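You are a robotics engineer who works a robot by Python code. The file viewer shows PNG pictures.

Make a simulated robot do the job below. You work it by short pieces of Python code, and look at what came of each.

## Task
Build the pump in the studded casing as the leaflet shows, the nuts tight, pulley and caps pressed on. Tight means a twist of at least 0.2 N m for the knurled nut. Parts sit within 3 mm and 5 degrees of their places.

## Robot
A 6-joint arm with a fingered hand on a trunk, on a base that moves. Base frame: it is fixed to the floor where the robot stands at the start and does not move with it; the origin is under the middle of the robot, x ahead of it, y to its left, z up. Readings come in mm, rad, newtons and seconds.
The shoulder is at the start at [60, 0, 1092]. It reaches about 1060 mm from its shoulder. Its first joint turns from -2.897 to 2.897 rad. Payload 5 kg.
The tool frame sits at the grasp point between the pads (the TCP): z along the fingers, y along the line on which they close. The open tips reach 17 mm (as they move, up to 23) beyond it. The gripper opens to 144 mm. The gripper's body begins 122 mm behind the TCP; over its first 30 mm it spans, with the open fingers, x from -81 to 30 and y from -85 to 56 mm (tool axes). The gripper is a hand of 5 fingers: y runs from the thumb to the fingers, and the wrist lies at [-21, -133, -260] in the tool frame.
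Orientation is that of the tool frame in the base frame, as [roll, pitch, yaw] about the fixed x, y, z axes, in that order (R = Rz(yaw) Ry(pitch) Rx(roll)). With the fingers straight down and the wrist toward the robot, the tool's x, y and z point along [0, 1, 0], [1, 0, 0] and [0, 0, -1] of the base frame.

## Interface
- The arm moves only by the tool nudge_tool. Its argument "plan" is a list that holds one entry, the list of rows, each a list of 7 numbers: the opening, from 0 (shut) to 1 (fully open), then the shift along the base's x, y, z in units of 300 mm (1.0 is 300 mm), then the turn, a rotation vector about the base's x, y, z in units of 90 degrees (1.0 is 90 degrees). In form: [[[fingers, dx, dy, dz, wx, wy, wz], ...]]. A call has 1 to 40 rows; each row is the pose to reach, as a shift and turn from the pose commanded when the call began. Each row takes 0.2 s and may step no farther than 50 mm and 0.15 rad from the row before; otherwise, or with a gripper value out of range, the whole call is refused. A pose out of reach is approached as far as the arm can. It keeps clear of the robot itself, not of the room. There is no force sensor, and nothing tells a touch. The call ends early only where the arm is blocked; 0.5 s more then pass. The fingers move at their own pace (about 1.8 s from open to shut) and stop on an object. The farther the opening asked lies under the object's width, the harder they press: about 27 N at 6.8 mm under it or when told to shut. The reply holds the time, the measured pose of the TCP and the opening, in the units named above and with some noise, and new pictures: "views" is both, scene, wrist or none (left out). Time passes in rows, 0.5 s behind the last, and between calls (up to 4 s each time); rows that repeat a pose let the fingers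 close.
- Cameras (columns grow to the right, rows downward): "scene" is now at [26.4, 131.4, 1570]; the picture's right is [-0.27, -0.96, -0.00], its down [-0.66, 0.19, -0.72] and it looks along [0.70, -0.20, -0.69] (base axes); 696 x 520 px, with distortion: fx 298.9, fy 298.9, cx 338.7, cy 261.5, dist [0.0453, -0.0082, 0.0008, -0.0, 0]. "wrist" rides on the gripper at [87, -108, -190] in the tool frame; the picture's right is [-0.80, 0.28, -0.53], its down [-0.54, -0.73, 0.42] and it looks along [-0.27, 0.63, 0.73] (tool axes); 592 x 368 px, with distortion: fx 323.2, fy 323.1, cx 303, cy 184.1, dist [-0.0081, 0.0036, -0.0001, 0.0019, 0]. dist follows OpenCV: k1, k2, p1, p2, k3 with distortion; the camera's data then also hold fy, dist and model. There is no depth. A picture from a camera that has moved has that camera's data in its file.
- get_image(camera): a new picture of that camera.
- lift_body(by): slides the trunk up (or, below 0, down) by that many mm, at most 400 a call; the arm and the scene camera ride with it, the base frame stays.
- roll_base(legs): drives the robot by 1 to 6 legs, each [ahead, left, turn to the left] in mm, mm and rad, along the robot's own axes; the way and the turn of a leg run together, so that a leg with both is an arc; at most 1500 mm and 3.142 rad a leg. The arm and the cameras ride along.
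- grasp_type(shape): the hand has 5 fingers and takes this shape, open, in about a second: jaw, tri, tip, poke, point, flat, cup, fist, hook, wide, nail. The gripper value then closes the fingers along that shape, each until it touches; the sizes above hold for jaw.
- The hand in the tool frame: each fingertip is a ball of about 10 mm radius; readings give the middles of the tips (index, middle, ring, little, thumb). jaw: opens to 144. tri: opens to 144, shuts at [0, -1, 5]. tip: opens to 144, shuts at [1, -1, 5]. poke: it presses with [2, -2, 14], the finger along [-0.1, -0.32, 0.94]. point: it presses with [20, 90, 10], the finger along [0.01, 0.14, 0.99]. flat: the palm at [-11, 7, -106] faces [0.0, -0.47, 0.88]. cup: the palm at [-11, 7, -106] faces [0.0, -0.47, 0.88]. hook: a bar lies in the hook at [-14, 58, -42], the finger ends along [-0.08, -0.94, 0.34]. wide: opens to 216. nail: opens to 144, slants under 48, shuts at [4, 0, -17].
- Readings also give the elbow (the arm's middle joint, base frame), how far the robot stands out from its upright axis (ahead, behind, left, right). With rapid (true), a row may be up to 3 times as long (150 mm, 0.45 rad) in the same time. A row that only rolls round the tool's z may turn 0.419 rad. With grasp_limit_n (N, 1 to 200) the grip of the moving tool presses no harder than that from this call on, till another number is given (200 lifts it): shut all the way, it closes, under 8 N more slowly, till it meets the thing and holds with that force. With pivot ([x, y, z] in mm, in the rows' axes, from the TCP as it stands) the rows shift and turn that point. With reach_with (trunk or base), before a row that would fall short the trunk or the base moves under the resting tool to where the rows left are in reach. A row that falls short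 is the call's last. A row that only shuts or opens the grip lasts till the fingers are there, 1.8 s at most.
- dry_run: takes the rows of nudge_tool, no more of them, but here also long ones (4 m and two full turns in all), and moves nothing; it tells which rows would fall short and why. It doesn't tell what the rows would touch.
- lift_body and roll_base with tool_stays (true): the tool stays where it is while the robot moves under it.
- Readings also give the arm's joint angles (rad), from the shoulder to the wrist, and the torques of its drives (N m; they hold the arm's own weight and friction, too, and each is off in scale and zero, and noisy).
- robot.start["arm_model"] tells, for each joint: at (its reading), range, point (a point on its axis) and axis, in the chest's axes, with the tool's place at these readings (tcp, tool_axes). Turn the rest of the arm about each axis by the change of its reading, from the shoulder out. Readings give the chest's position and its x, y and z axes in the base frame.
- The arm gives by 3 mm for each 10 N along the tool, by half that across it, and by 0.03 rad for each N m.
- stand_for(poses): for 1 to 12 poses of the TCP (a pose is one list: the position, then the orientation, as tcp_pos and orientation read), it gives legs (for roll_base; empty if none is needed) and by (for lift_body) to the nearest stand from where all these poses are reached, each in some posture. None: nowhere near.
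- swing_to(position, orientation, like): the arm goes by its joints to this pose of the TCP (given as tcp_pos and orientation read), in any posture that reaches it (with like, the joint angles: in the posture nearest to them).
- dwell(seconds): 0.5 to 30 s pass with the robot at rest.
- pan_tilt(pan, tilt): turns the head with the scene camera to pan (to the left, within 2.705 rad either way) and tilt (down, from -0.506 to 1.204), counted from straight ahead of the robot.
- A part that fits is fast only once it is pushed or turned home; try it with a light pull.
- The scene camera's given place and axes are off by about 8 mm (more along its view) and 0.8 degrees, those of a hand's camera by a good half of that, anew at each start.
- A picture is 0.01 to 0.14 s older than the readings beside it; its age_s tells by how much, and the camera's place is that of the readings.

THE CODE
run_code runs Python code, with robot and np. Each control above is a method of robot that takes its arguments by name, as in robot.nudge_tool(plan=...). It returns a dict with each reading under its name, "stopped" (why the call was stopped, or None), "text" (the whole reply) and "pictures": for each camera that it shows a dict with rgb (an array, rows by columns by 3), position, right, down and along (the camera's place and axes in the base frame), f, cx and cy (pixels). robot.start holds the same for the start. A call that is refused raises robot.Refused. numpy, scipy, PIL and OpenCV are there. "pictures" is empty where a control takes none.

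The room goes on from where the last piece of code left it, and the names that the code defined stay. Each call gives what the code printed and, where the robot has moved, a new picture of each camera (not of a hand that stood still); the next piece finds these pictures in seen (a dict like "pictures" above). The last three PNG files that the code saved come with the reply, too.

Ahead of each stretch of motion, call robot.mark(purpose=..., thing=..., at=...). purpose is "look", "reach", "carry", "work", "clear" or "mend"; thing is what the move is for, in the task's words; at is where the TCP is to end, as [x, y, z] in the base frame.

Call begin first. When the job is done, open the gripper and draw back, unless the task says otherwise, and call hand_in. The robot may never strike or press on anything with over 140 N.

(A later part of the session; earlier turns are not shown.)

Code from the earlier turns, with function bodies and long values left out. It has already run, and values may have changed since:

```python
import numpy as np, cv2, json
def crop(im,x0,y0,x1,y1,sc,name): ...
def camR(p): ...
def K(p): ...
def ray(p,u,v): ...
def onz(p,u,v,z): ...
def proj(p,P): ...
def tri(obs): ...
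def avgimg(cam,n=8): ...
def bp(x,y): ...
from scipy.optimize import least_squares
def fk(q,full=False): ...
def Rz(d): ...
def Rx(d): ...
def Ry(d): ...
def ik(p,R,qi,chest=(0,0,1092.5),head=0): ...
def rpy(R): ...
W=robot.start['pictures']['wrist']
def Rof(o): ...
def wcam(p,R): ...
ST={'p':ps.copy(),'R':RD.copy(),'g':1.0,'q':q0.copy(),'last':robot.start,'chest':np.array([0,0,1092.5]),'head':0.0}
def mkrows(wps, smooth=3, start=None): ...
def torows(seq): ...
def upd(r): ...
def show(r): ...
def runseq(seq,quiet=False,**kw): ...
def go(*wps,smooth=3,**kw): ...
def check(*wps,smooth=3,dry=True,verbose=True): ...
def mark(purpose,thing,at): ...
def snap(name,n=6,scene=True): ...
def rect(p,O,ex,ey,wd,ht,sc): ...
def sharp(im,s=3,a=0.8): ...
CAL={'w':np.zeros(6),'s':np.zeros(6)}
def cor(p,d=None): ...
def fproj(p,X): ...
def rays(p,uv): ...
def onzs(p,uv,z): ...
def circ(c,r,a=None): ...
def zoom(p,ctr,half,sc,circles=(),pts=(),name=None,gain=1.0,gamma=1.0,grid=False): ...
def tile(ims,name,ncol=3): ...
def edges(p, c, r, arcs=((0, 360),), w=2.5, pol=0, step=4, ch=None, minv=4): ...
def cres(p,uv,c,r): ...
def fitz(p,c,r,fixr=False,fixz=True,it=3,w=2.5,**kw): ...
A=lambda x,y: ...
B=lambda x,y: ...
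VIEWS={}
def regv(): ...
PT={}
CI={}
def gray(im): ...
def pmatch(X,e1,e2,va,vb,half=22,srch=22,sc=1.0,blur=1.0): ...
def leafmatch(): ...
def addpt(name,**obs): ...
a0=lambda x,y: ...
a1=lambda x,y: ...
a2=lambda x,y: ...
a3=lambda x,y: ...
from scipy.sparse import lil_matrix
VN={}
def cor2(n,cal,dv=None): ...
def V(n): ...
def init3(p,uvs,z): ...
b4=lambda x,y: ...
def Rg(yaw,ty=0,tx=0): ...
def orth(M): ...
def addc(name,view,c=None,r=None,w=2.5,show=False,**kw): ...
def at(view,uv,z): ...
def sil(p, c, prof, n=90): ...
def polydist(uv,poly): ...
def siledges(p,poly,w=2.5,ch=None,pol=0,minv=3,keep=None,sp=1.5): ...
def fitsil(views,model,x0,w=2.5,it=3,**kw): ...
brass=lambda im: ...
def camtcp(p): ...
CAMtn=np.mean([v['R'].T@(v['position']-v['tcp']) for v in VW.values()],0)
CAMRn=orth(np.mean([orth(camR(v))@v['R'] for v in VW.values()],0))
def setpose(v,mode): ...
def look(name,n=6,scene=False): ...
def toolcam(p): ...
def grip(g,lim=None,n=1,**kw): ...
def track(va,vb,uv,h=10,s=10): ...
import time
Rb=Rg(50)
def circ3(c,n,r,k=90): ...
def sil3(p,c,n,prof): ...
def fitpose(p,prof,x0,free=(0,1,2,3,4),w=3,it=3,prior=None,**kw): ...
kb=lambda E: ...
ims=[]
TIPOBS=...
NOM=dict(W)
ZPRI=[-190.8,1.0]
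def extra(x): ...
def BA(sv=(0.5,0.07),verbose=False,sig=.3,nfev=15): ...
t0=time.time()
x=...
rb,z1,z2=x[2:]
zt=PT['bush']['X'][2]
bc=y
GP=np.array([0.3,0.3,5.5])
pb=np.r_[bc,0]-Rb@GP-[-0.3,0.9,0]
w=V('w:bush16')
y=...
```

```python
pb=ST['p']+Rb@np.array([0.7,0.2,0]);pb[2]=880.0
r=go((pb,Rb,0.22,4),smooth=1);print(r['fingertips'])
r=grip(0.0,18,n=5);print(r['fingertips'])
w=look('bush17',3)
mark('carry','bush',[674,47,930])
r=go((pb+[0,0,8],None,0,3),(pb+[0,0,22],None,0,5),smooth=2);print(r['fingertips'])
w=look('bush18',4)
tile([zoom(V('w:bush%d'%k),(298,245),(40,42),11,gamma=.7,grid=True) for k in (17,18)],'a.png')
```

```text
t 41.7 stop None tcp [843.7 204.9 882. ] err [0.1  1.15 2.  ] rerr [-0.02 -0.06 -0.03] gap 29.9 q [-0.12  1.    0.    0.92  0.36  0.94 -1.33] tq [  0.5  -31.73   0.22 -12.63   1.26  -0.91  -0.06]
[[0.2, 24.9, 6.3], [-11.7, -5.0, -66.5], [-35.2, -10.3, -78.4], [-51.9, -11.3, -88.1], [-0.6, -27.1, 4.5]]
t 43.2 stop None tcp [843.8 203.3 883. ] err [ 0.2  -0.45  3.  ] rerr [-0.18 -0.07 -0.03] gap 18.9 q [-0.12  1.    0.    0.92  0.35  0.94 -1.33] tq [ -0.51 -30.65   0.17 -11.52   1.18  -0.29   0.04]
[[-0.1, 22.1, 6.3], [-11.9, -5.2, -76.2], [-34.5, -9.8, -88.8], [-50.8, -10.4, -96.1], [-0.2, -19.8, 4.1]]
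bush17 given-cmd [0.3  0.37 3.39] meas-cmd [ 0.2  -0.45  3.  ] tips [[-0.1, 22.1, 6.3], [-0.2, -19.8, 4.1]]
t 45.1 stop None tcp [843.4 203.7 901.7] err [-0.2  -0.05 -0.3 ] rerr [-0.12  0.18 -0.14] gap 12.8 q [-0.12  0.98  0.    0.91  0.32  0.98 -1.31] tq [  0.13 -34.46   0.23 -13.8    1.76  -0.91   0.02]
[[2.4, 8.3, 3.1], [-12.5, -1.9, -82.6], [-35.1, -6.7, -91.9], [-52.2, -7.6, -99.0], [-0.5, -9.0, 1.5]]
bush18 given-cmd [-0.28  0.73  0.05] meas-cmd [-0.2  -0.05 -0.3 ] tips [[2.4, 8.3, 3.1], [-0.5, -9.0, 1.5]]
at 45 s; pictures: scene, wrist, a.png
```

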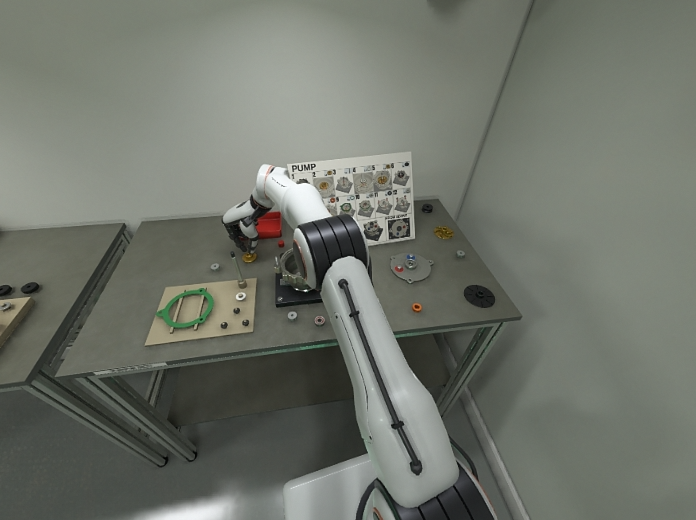

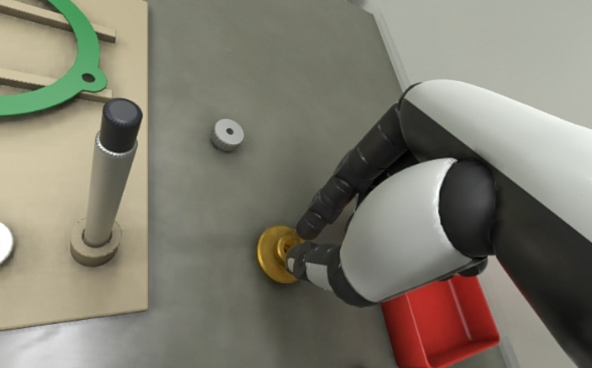

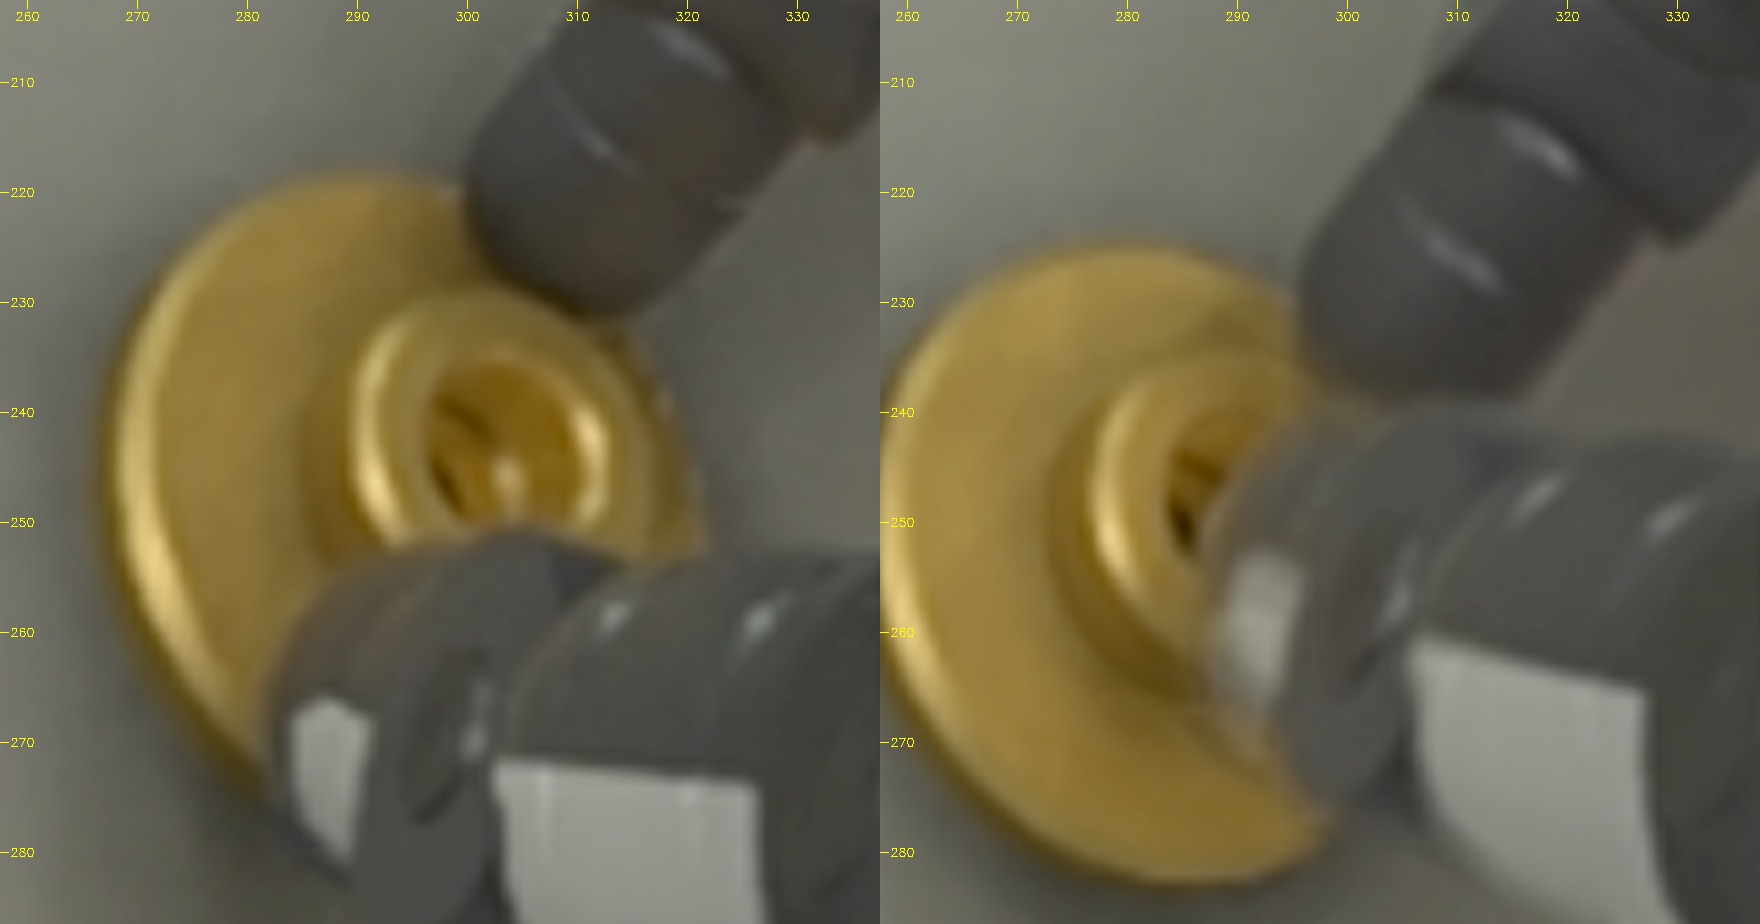

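```python
w=look('bush19',4)
addc('nutLh','w:bush19',pol=1,step=10,w=4);addpt('boardc',w_bush19=tuple(track('w:bush15','w:bush19',tuple(PT['boardc']['obs']['w:bush15']))));BA();w=V('w:bush19')
y,E=fitsil(['w:bush19'],lambda y:(y[:2],[(rb,z1),(rb,z2)]),bc,w=5,ch=[1,0,-1],pol=-1,keep=lambda E:(E[:,0]<294)&((E[:,1]<232)|(E[:,0]<280)|(E[:,1]>279)));print(bc);bc=y
zoom(w,(290,250),40,10,circles=[([*y,z1],rb),([*y,zt],12)],pts=E[0],gamma=.7,name='a.png');
nl=CI['nutLh']['c'];print(nl)
GN=np.array([3.2,-0.6,-17])
pn=np.r_[nl[:2],0]-Rb@GN;pn[2]=877
print(ik(pn,Rb,ST['q'],ST['chest']))
```

```text
bush19 given-cmd [-0.29  0.81 -0.07] meas-cmd [-0.2  -0.05 -0.3 ] tips [[2.4, 8.3, 3.1], [-0.5, -9.0, 1.5]]
nutLh w:bush19 [818.   314.41 876.41] 3.19 36 0.11
cost 165.3 1380 w [-4.43  4.48 -7.75  0.37 -0.09 -0.1 ] [0.5  0.5  0.77 0.08 0.08 0.08] cam in tool [  90.96 -117.69 -190.65] 
s [ 4.13 -3.83 16.36  0.08 -0.47 -0.26]
fit [842.51 206.17] n [74] med 0.19
[843.67 204.47]
[818.29 315.25 876.21]
(array([-0.28,  1.  ,  0.  ,  0.94,  0.32,  0.83, -1.14]), np.float64(1.6654083813132553e-13))
at 45 s; pictures: a.png
```

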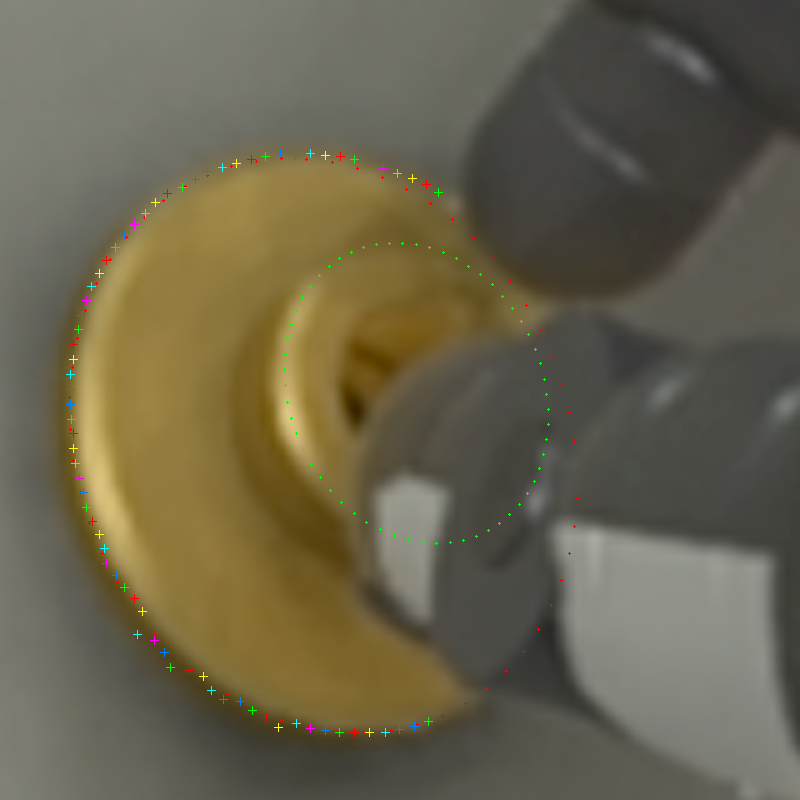

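```python
pb=np.r_[bc,0]-Rb@GN-[0.2,1.0,0];pb[2]=858.5
mark('mend','bush',pb)
r=robot.grasp_type(shape='nail');upd(r);ST['g']=1.0
r=grip(0.22)
r=go((pb+[0,0,12],Rb,0.22,14),(pb,Rb,0.22,5),smooth=2)
w=look('bush20',3)
y,E=fitsil(['w:bush20'],lambda y:(y[:2],[(rb,z1),(rb,z2)]),bc,w=4,ch=[1,0,-1],pol=-1,keep=kb);h=w['tR'].T@(np.r_[y,zt]-w['tp']);print('hub in tool',h,w['tips'][[0,4]].mean(0))
if abs(h[0]-3.2)<1.3:
    r=grip(0.0,18,n=3)
    mark('carry','bush',pn)
    r=go((pb+[0,0,10],None,0,4),(pb+[0,0,34],None,0,8),smooth=2);print(r['fingertips'])
    w=look('bush21',4)
    tile([zoom(V('w:bush%d'%k),(310,235),(40,42),11,gamma=.7,grid=True) for k in (20,21)],'a.png')
```

```text
t 48.7 stop None tcp [843.4 203.8 901.7] err [-0.2   0.05 -0.3 ] rerr [-0.08  0.14 -0.14] gap 31.8 q [-0.12  0.98  0.    0.91  0.32  0.98 -1.31] tq [  0.44 -34.31   0.25 -14.33   1.72  -0.72   0.  ]
t 50.5 stop None tcp [845.  205.5 861.9] err [-0.15  1.92  3.4 ] rerr [ 0.07 -0.06 -0.14] gap 32.1 q [-0.12  1.03  0.    0.92  0.38  0.91 -1.35] tq [  0.88 -31.34   0.13 -11.85   0.81  -0.97  -0.11]
bush20 given-cmd [0.2  1.61 3.31] meas-cmd [-0.15  1.92  3.4 ] tips [[2.6, 24.3, -16.9], [3.4, -26.5, -17.7]]
fit [842.77 206.21] n [78] med 0.24
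hub in tool [  2.64  -0.52 -19.23] [  3.   -1.1 -17.3]
t 52.0 stop None tcp [844.9 203.5 861.3] err [-0.25 -0.08  2.8 ] rerr [-0.03  0.02 -0.14] gap 18.8 q [-0.12  1.03  0.    0.92  0.38  0.91 -1.35] tq [ -0.49 -32.03   0.16 -12.2    1.29  -0.83  -0.07]
t 53.9 stop None tcp [844.6 204.7 891.7] err [-0.55  1.12 -0.8 ] rerr [-0.14 -0.03 -0.14] gap 14.4 q [-0.12  1.    0.    0.91  0.33  0.96 -1.32] tq [  0.24 -34.98   0.09 -14.85   1.71  -0.61   0.07]
[[5.1, 14.8, -17.5], [-11.3, -3.3, -83.7], [-35.4, -6.6, -93.0], [-52.2, -8.5, -100.7], [3.5, -22.1, -18.0]]
bush21 given-cmd [ 0.16  0.2  -0.29] meas-cmd [-0.55  1.12 -0.8 ] tips [[5.1, 14.8, -17.5], [3.5, -22.1, -18.0]]
at 54 s; pictures: scene, wrist, a.png
```

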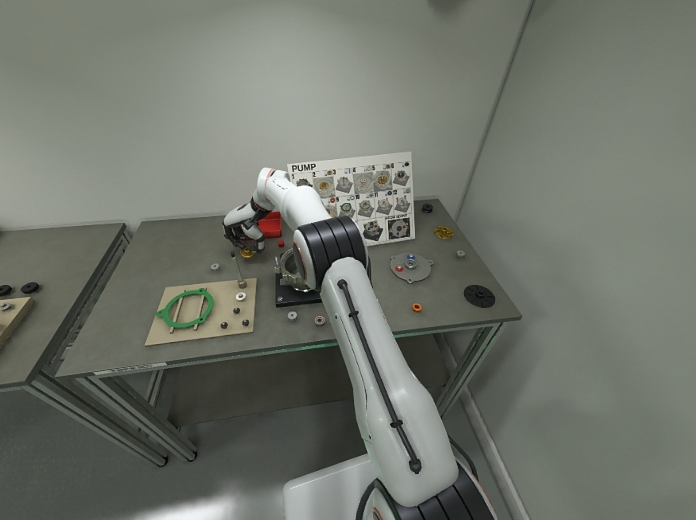

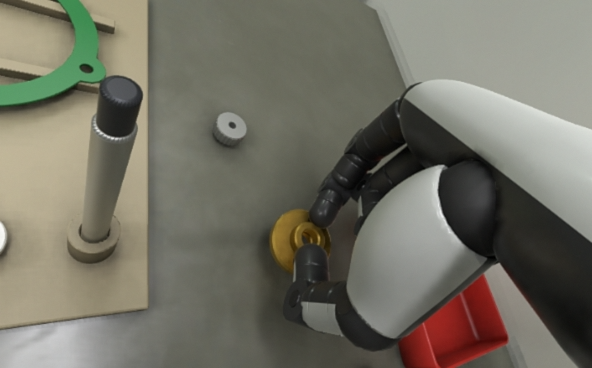

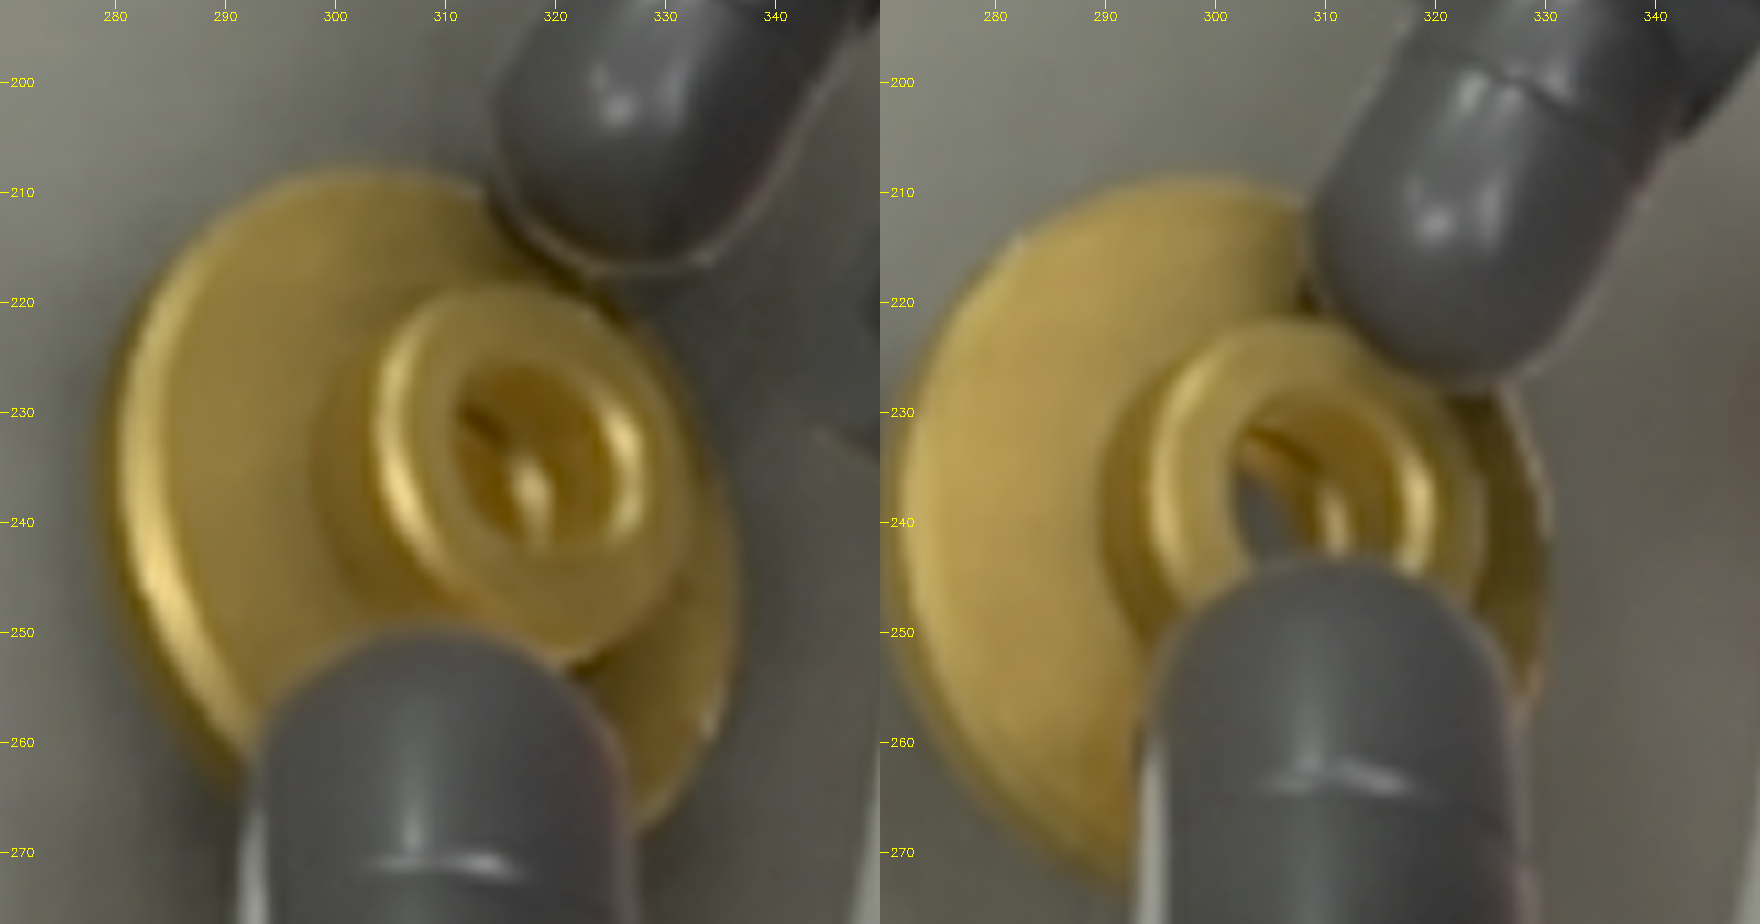

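```python
w=V('w:bush21')
x,E=fitpose(w,[(rb,0),(rb,z2-z1)],[840,204,896,-5,0],ch=[1,0,-1],pol=-1,w=5,keep=lambda E:(E[:,0]<306)&(E[:,1]<215)|(E[:,0]<291)|(E[:,0]>328));hb=w['tR'].T@(x[:3]-w['tp']);print(hb)
pn=np.r_[nl[:2],0]-Rb@np.array([hb[0]-.5,hb[1],0])-[0,.8,0];pn[2]=876.0;print(pn)
mark('carry','bush',pn)
r=go((pn+[0,0,17],None,0,28),(pn+[0,0,6],None,0,6),(pn,None,0,3),smooth=3)
w=look('bush22',3)
zoom(w,(310,235),(50,50),9,gamma=.7,grid=True,circles=[(nl,12.6)],name='a.png');
```

```text
pose [837.93 205.55 893.36 -11.17 -10.42] n 83 med 0.13
[ 6.28 -3.45 -1.32]
[824.94 313.38 876.  ]
t 56.2 stop None tcp [826.5 315.3 881.9] err [1.56 1.92 5.9 ] rerr [-0.14 -0.03 -0.14] gap 13.1 q [-0.28  1.02  0.    0.89  0.29  0.86 -1.12] tq [ -0.11 -30.1    0.07 -11.82   0.77  -0.86  -0.01]
bush22 given-cmd [2.01 1.32 5.84] meas-cmd [1.56 1.92 5.9 ] tips [[3.7, 14.9, -15.0], [2.4, -21.9, -17.6]]
at 56 s; pictures: scene, wrist, a.png
```

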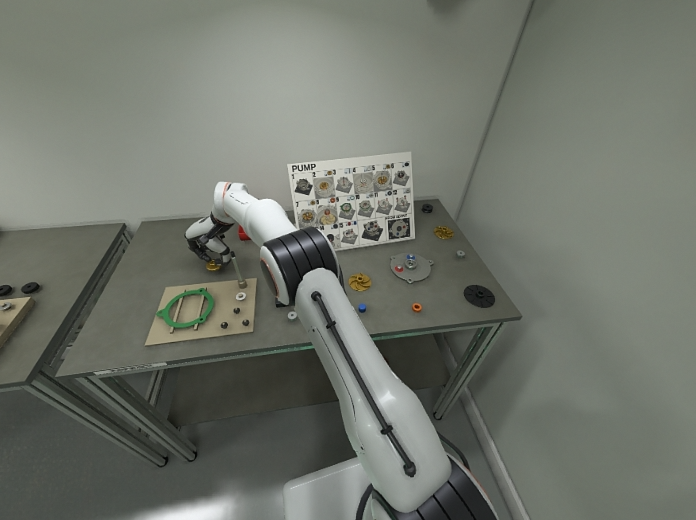

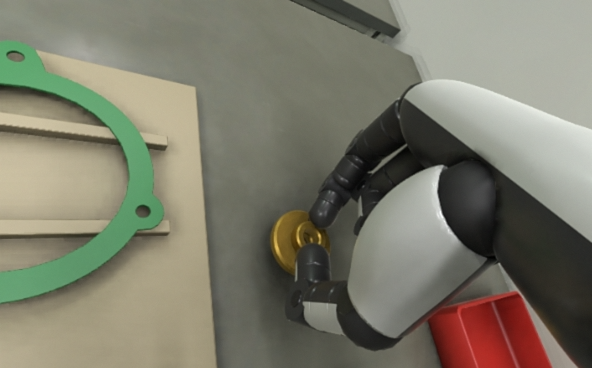

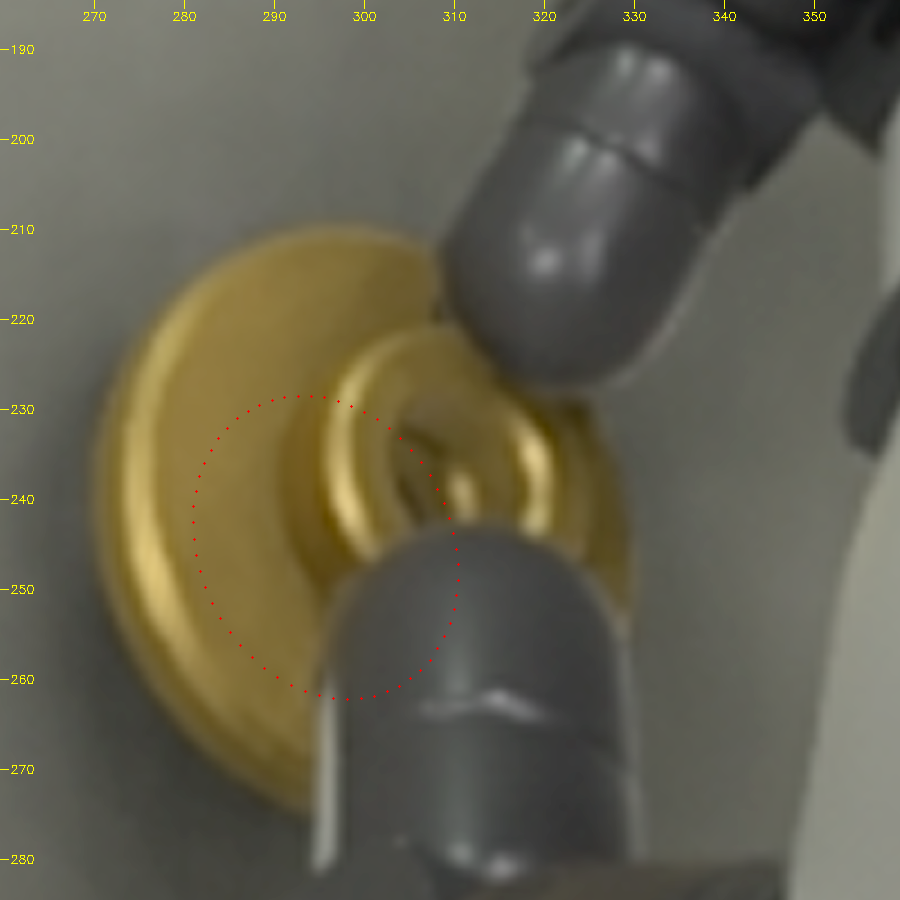

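```python
mark('clear','bush',pn+[0,0,36])
r=go((pn+[0,0,5.5],None,0,6),(None,None,0.25),(pn+[0,0,38],None,0.3,14),smooth=1)
r=robot.grasp_type(shape='tri');upd(r);ST['g']=1.0;print(r['fingertips'])
w=look('bush23',4)
y,E=fitsil(['w:bush23'],lambda y:(y[:2],[(rb,z1+13.9),(rb,z2+13.9)]),nl[:2]+[1,1],w=5,ch=[1,0,-1],pol=-1);bc=y
zoom(w,[*bc,885],40,10,circles=[([*y,z1+13.9],rb),([*y,zt+13.9],12),(nl,12.6)],pts=E[0],gamma=.7,name='a.png');
```

```text
t 58.5 stop None tcp [825.6 314.  912.7] err [ 0.66  0.62 -1.3 ] rerr [-0.16  0.13 -0.14] gap 40.4 q [-0.28  0.99  0.    0.87  0.25  0.92 -1.1 ] tq [  0.08 -34.53   0.34 -14.89   1.4   -1.25   0.02]
[[11.7, 79.8, 5.0], [-13.5, 77.2, 6.4], [-35.3, -9.2, -79.2], [-52.5, -11.5, -88.0], [2.0, -80.4, 2.9]]
bush23 given-cmd [ 0.05  0.95 -0.72] meas-cmd [ 0.66  0.82 -1.2 ] tips [[11.7, 79.8, 5.0], [2.0, -80.4, 2.9]]
fit [820.53 316.24] n [100] med 0.25
at 59 s; pictures: scene, wrist, a.png
```

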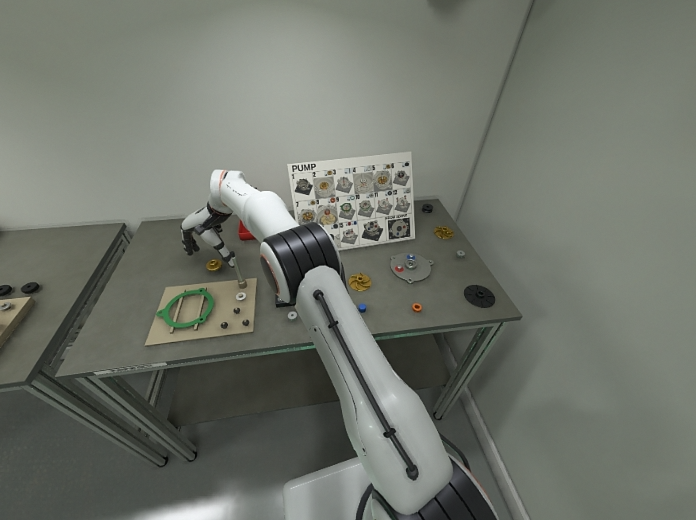

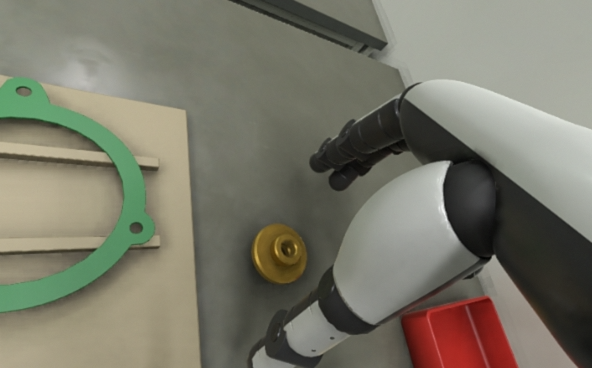

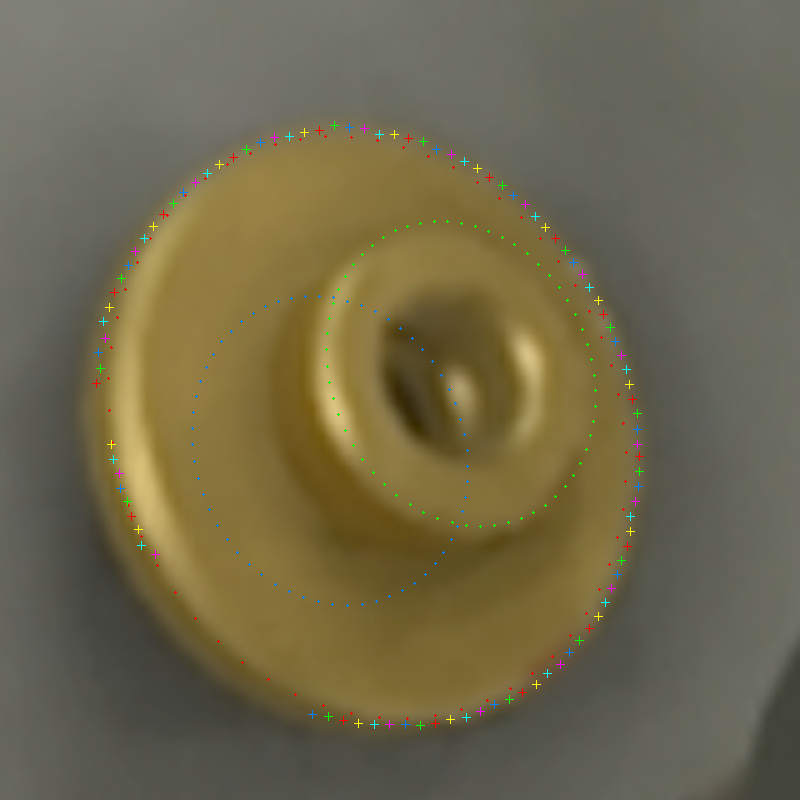

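```python
Rb=Rg(50,0,-1.5);GT=np.array([-0.3,2.0,5.0])
pb=np.r_[bc,879.3]-Rb@GT-[0.2,0.8,0.3]
mark('reach','bush',pb)
r=go((pb+[0,0,24],Rb,0.7,3),(pb+[0,0,14],Rb,0.40,3),(pb,Rb,0.40,5),smooth=2);print(r['fingertips'])
w=look('bush24',3)
y,E=fitsil(['w:bush24'],lambda y:(y[:2],[(rb,z1+13.9),(rb,z2+13.9)]),bc,w=3,ch=[1,0,-1],pol=-1,keep=lambda E:(E[:,1]<262));print('rim centre in tool',w['tR'].T@(np.r_[y,879.3]-w['tp']))
zoom(w,(305,240),60,8,circles=[([*y,z1+13.9],rb),([*y,zt+13.9],12)],pts=w['tp']+w['tips']@w['tR'].T,gamma=.7,name='a.png');
```

```text
t 62.0 stop None tcp [817.9 314.9 882.8] err [-0.83  0.9  -1.15] rerr [-0.21  0.25  0.09] gap 57.6 q [-0.27  0.98  0.    0.98  0.36  0.81 -1.16] tq [  0.14 -34.63   0.   -14.13   1.57  -1.35   0.03]
[[11.9, 38.4, 6.4], [-12.3, 39.6, 4.5], [-35.4, -10.0, -77.5], [-52.5, -11.5, -88.0], [0.0, -40.1, 4.1]]
bush24 given-cmd [ 0.86  0.57 -1.01] meas-cmd [-0.83  0.9  -1.15] tips [[11.9, 38.4, 6.4], [0.0, -40.1, 4.1]]
fit [821.31 316.73] n [85] med 0.15
rim centre in tool [-0.69  3.29  3.89]
at 62 s; pictures: scene, wrist, a.png
```

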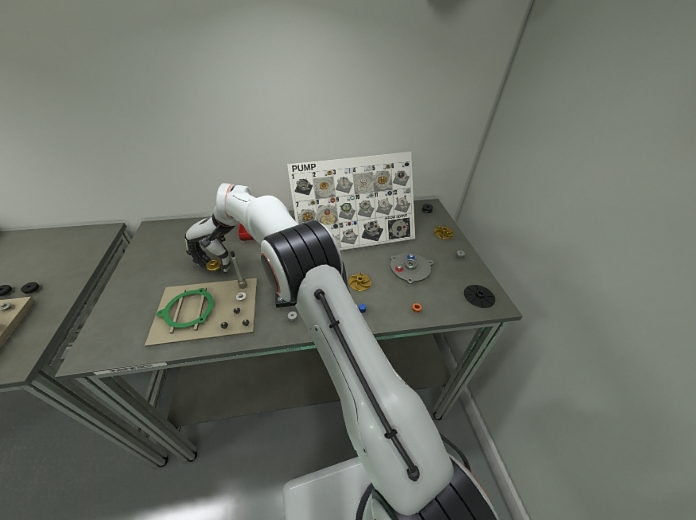

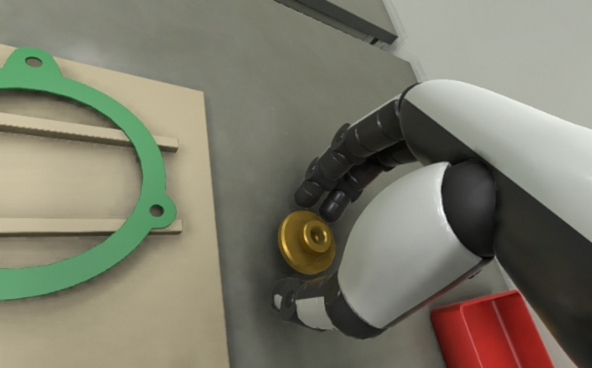

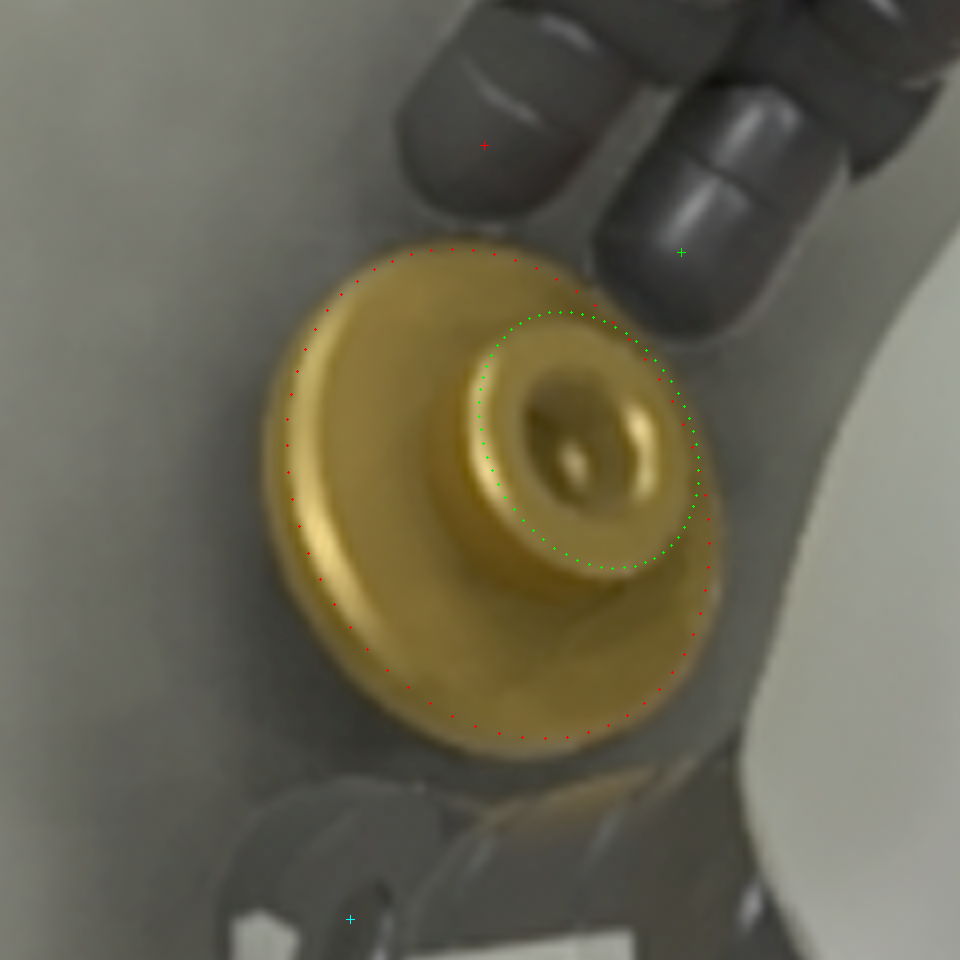

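```python
r=grip(0.0,12,n=3);print(r['fingertips'])
w=look('bush25',3)
mark('carry','bush',[674,47,955])
r=go((pb+[0,0,8],None,0,4),(pb+[0,0,30],None,0,10),smooth=2);print(r['fingertips'])
w=look('bush26',4)
tile([zoom(V('w:bush%d'%k),(305,240),(45,50),10,gamma=.7,grid=True) for k in (25,26)],'a.png')
```

```text
t 63.9 stop None tcp [817.9 315.  883.2] err [-0.83  1.   -0.75] rerr [-0.16  0.13 -0.03] gap 39.0 q [-0.27  0.97  0.    0.98  0.37  0.81 -1.16] tq [  0.42 -33.91   0.16 -14.     1.29  -1.2   -0.01]
[[12.5, 28.4, 5.6], [-12.2, 30.1, 4.7], [-35.1, -8.7, -89.9], [-51.6, -8.5, -99.1], [-0.2, -31.9, 4.5]]
bush25 given-cmd [ 0.84  0.69 -0.61] meas-cmd [-0.83  1.   -0.75] tips [[12.5, 28.4, 5.6], [-0.2, -31.9, 4.5]]
t 65.8 stop None tcp [818.8 315.1 913. ] err [ 0.07  1.1  -0.95] rerr [-0.13  0.26  0.09] gap 38.9 q [-0.28  0.94  0.    0.95  0.32  0.86 -1.13] tq [  0.22 -35.25   0.57 -15.23   1.52  -1.24   0.07]
[[12.5, 28.4, 5.6], [-12.2, 30.1, 4.7], [-36.1, -6.7, -93.2], [-51.8, -7.9, -99.7], [-0.2, -31.9, 4.5]]
bush26 given-cmd [ 0.04  1.68 -1.27] meas-cmd [ 0.07  1.1  -0.95] tips [[12.5, 28.4, 5.6], [-0.2, -31.9, 4.5]]
at 66 s; pictures: scene, wrist, a.png
```

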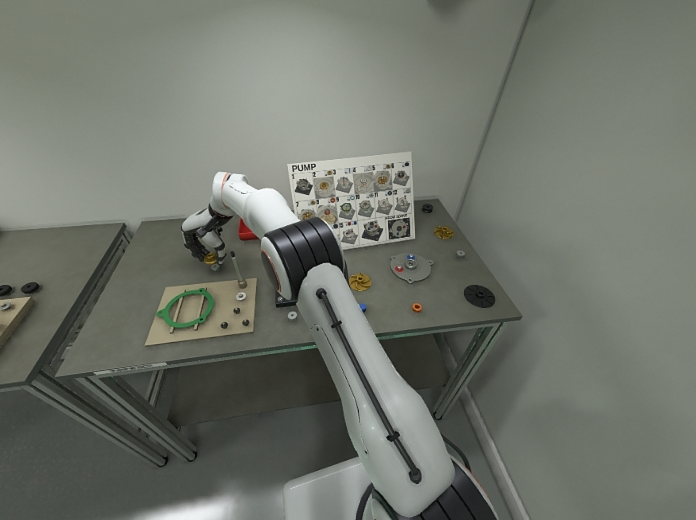

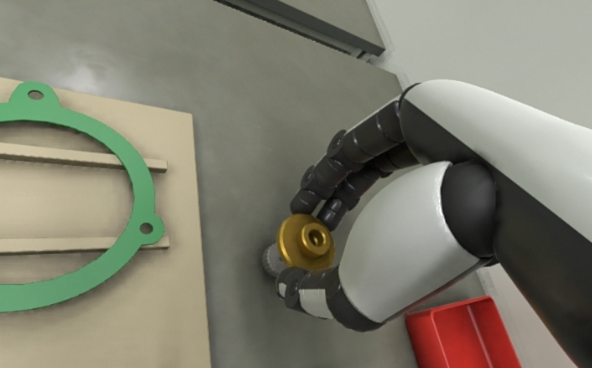

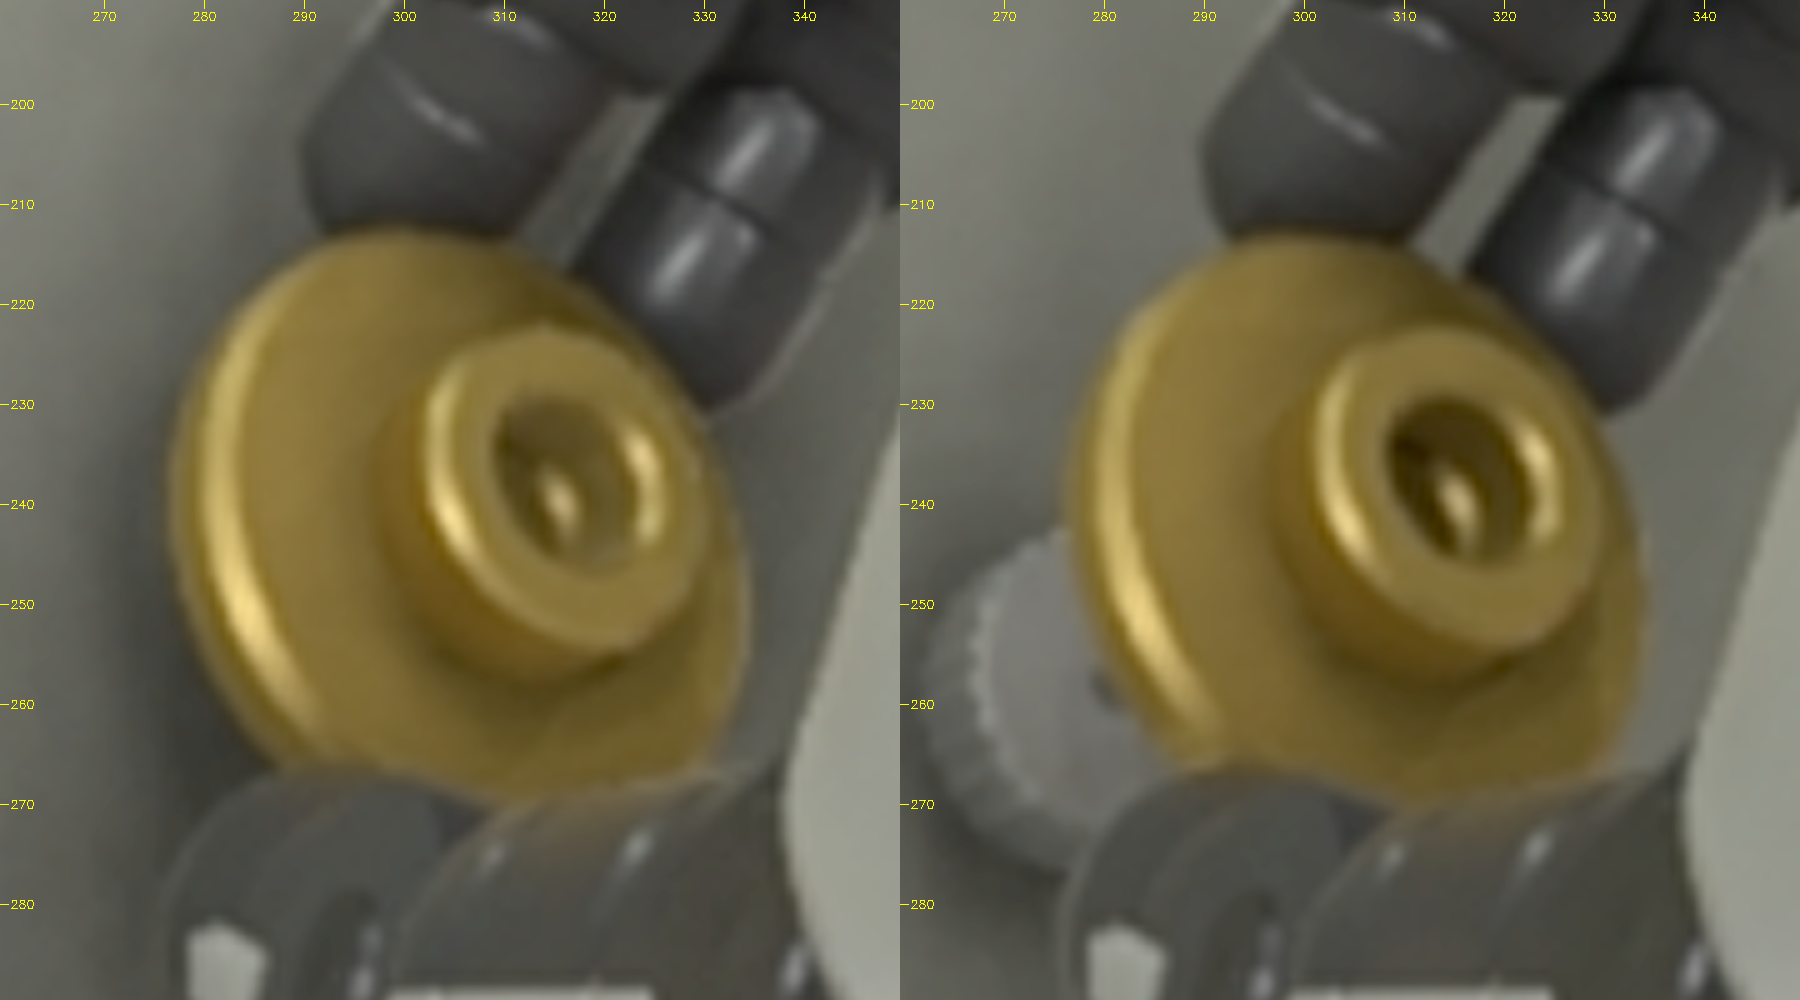

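```python
w=V('w:bush26')
hbT=w['tR'].T@(np.r_[y,879.3]-V('w:bush24')['tp'])
p25=V('w:bush25');y,E=fitsil(['w:bush25'],lambda y:(y[:2],[(rb,z1+13.9),(rb,z2+13.9)]),bc,w=3,ch=[1,0,-1],pol=-1,keep=lambda E:(E[:,1]<262));hbT=p25['tR'].T@(np.r_[y,879.3]-p25['tp']);print(hbT)
c1=V('w:cas1')
for n,uvs,z,pol in [('rim_in',[a2(820,287),a2(410,700),a2(1170,650)],960,1),('floor',[a2(765,482),a2(524,720),a2(953,670),a2(710,908)],888,-1),('seat',[a2(762,547),a2(596,710),a2(886,670),a2(722,834)],888,1)]:
    c,r_=init3(c1,uvs,z);addc(n,'w:cas1',c,r_,pol=pol)
print(PT['studL']['X'],PT['studB']['X'],PT['ear']['X'],PT['boltFL']['X'])
cc=CI['seat']['c'][:2].copy()
Rc=Rg(60,0,-1.5);pc=np.r_[cc,1000]-Rc@hbT
wps=[(np.array([805,290,1000.]),Rb,0,35),(np.array([770,220,1040.]),Rg(53,0,-1.5),0,40),(pc+[0,0,35],Rc,0,40),(pc,Rc,0,15)]
Q=check(*wps)
```

```text
fit [820.2  314.94] n [84] med 0.28
[-1.05  1.14  4.15]
rim_in w:cas1 [669.17  48.46 960.  ] 53.81 68 0.1
floor w:cas1 [669.28  48.46 888.  ] 35.97 90 0.12
seat w:cas1 [668.67  48.68 888.  ] 24.54 90 0.12
[671.3  120.98 999.9 ] [727.1   17.85 995.36] [685.61 -19.5  968.92] [619.25 132.44 883.19]
rows 17 maxerr 0.0 qend [ 0.15  0.39  0.    1.62  0.44  1.17 -1.91] min|q6| 0.86 maxdq [0.05 0.06 0.   0.08 0.03 0.04 0.09]
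every row is in reach
fingertips at the last pose, as now bent (base frame): [[670.0, 80.0, 999.0], [692.0, 69.0, 1000.0], [694.0, 23.0, 1097.0], [707.0, 13.0, 1104.0], [651.0, 21.0, 999.0]]
at 66 s; pictures: scene, wrist
```

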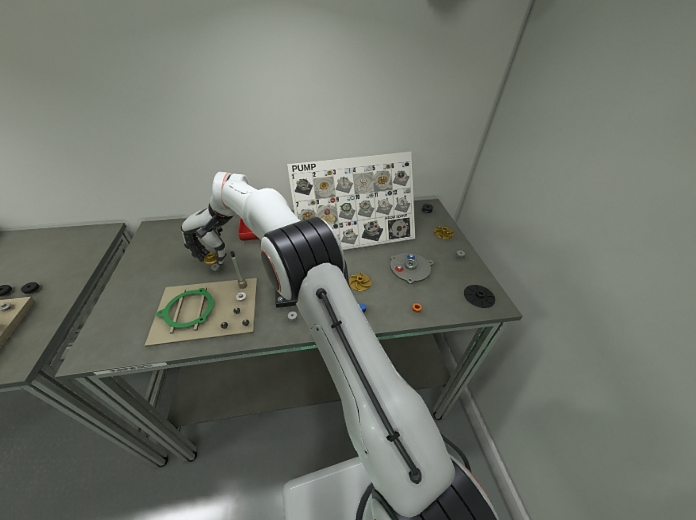

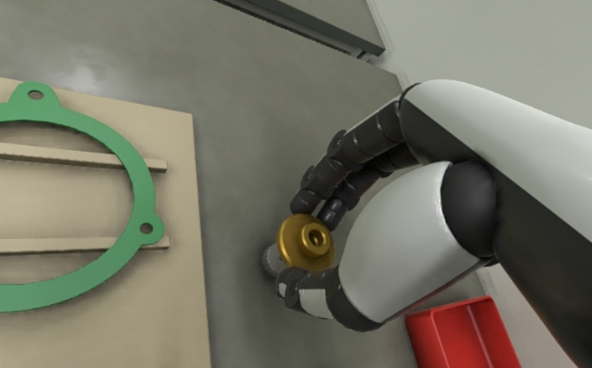

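```python
mark('carry','bush',pc)
r=go(*wps)
w=look('bush27',6,scene=True)
cs=[(CI[n]['c'],CI[n]['r']) for n in ['rim_in','floor','seat']]
zoom(w,(260,255),(130,110),5.5,circles=cs,gamma=.75,name='a.png',grid=True,pts=[PT['studL']['X'],PT['boltFL']['X']]);
```

```text
t 69.6 stop None tcp [ 667.1   48.  1004.7] err [-0.04 -0.13  0.58] rerr [ 0.17  0.36 -0.11] gap 39.9 q [ 0.15  0.4   0.    1.61  0.44  1.18 -1.9 ] tq [  0.37 -25.34   0.14 -13.61   2.56   0.99  -0.01]
bush27 given-cmd [0.4  0.25 1.62] meas-cmd [-0.04 -0.13  0.58] tips [[12.2, 28.4, 4.5], [-0.2, -31.9, 4.5]]
at 70 s; pictures: scene, wrist, a.png
```

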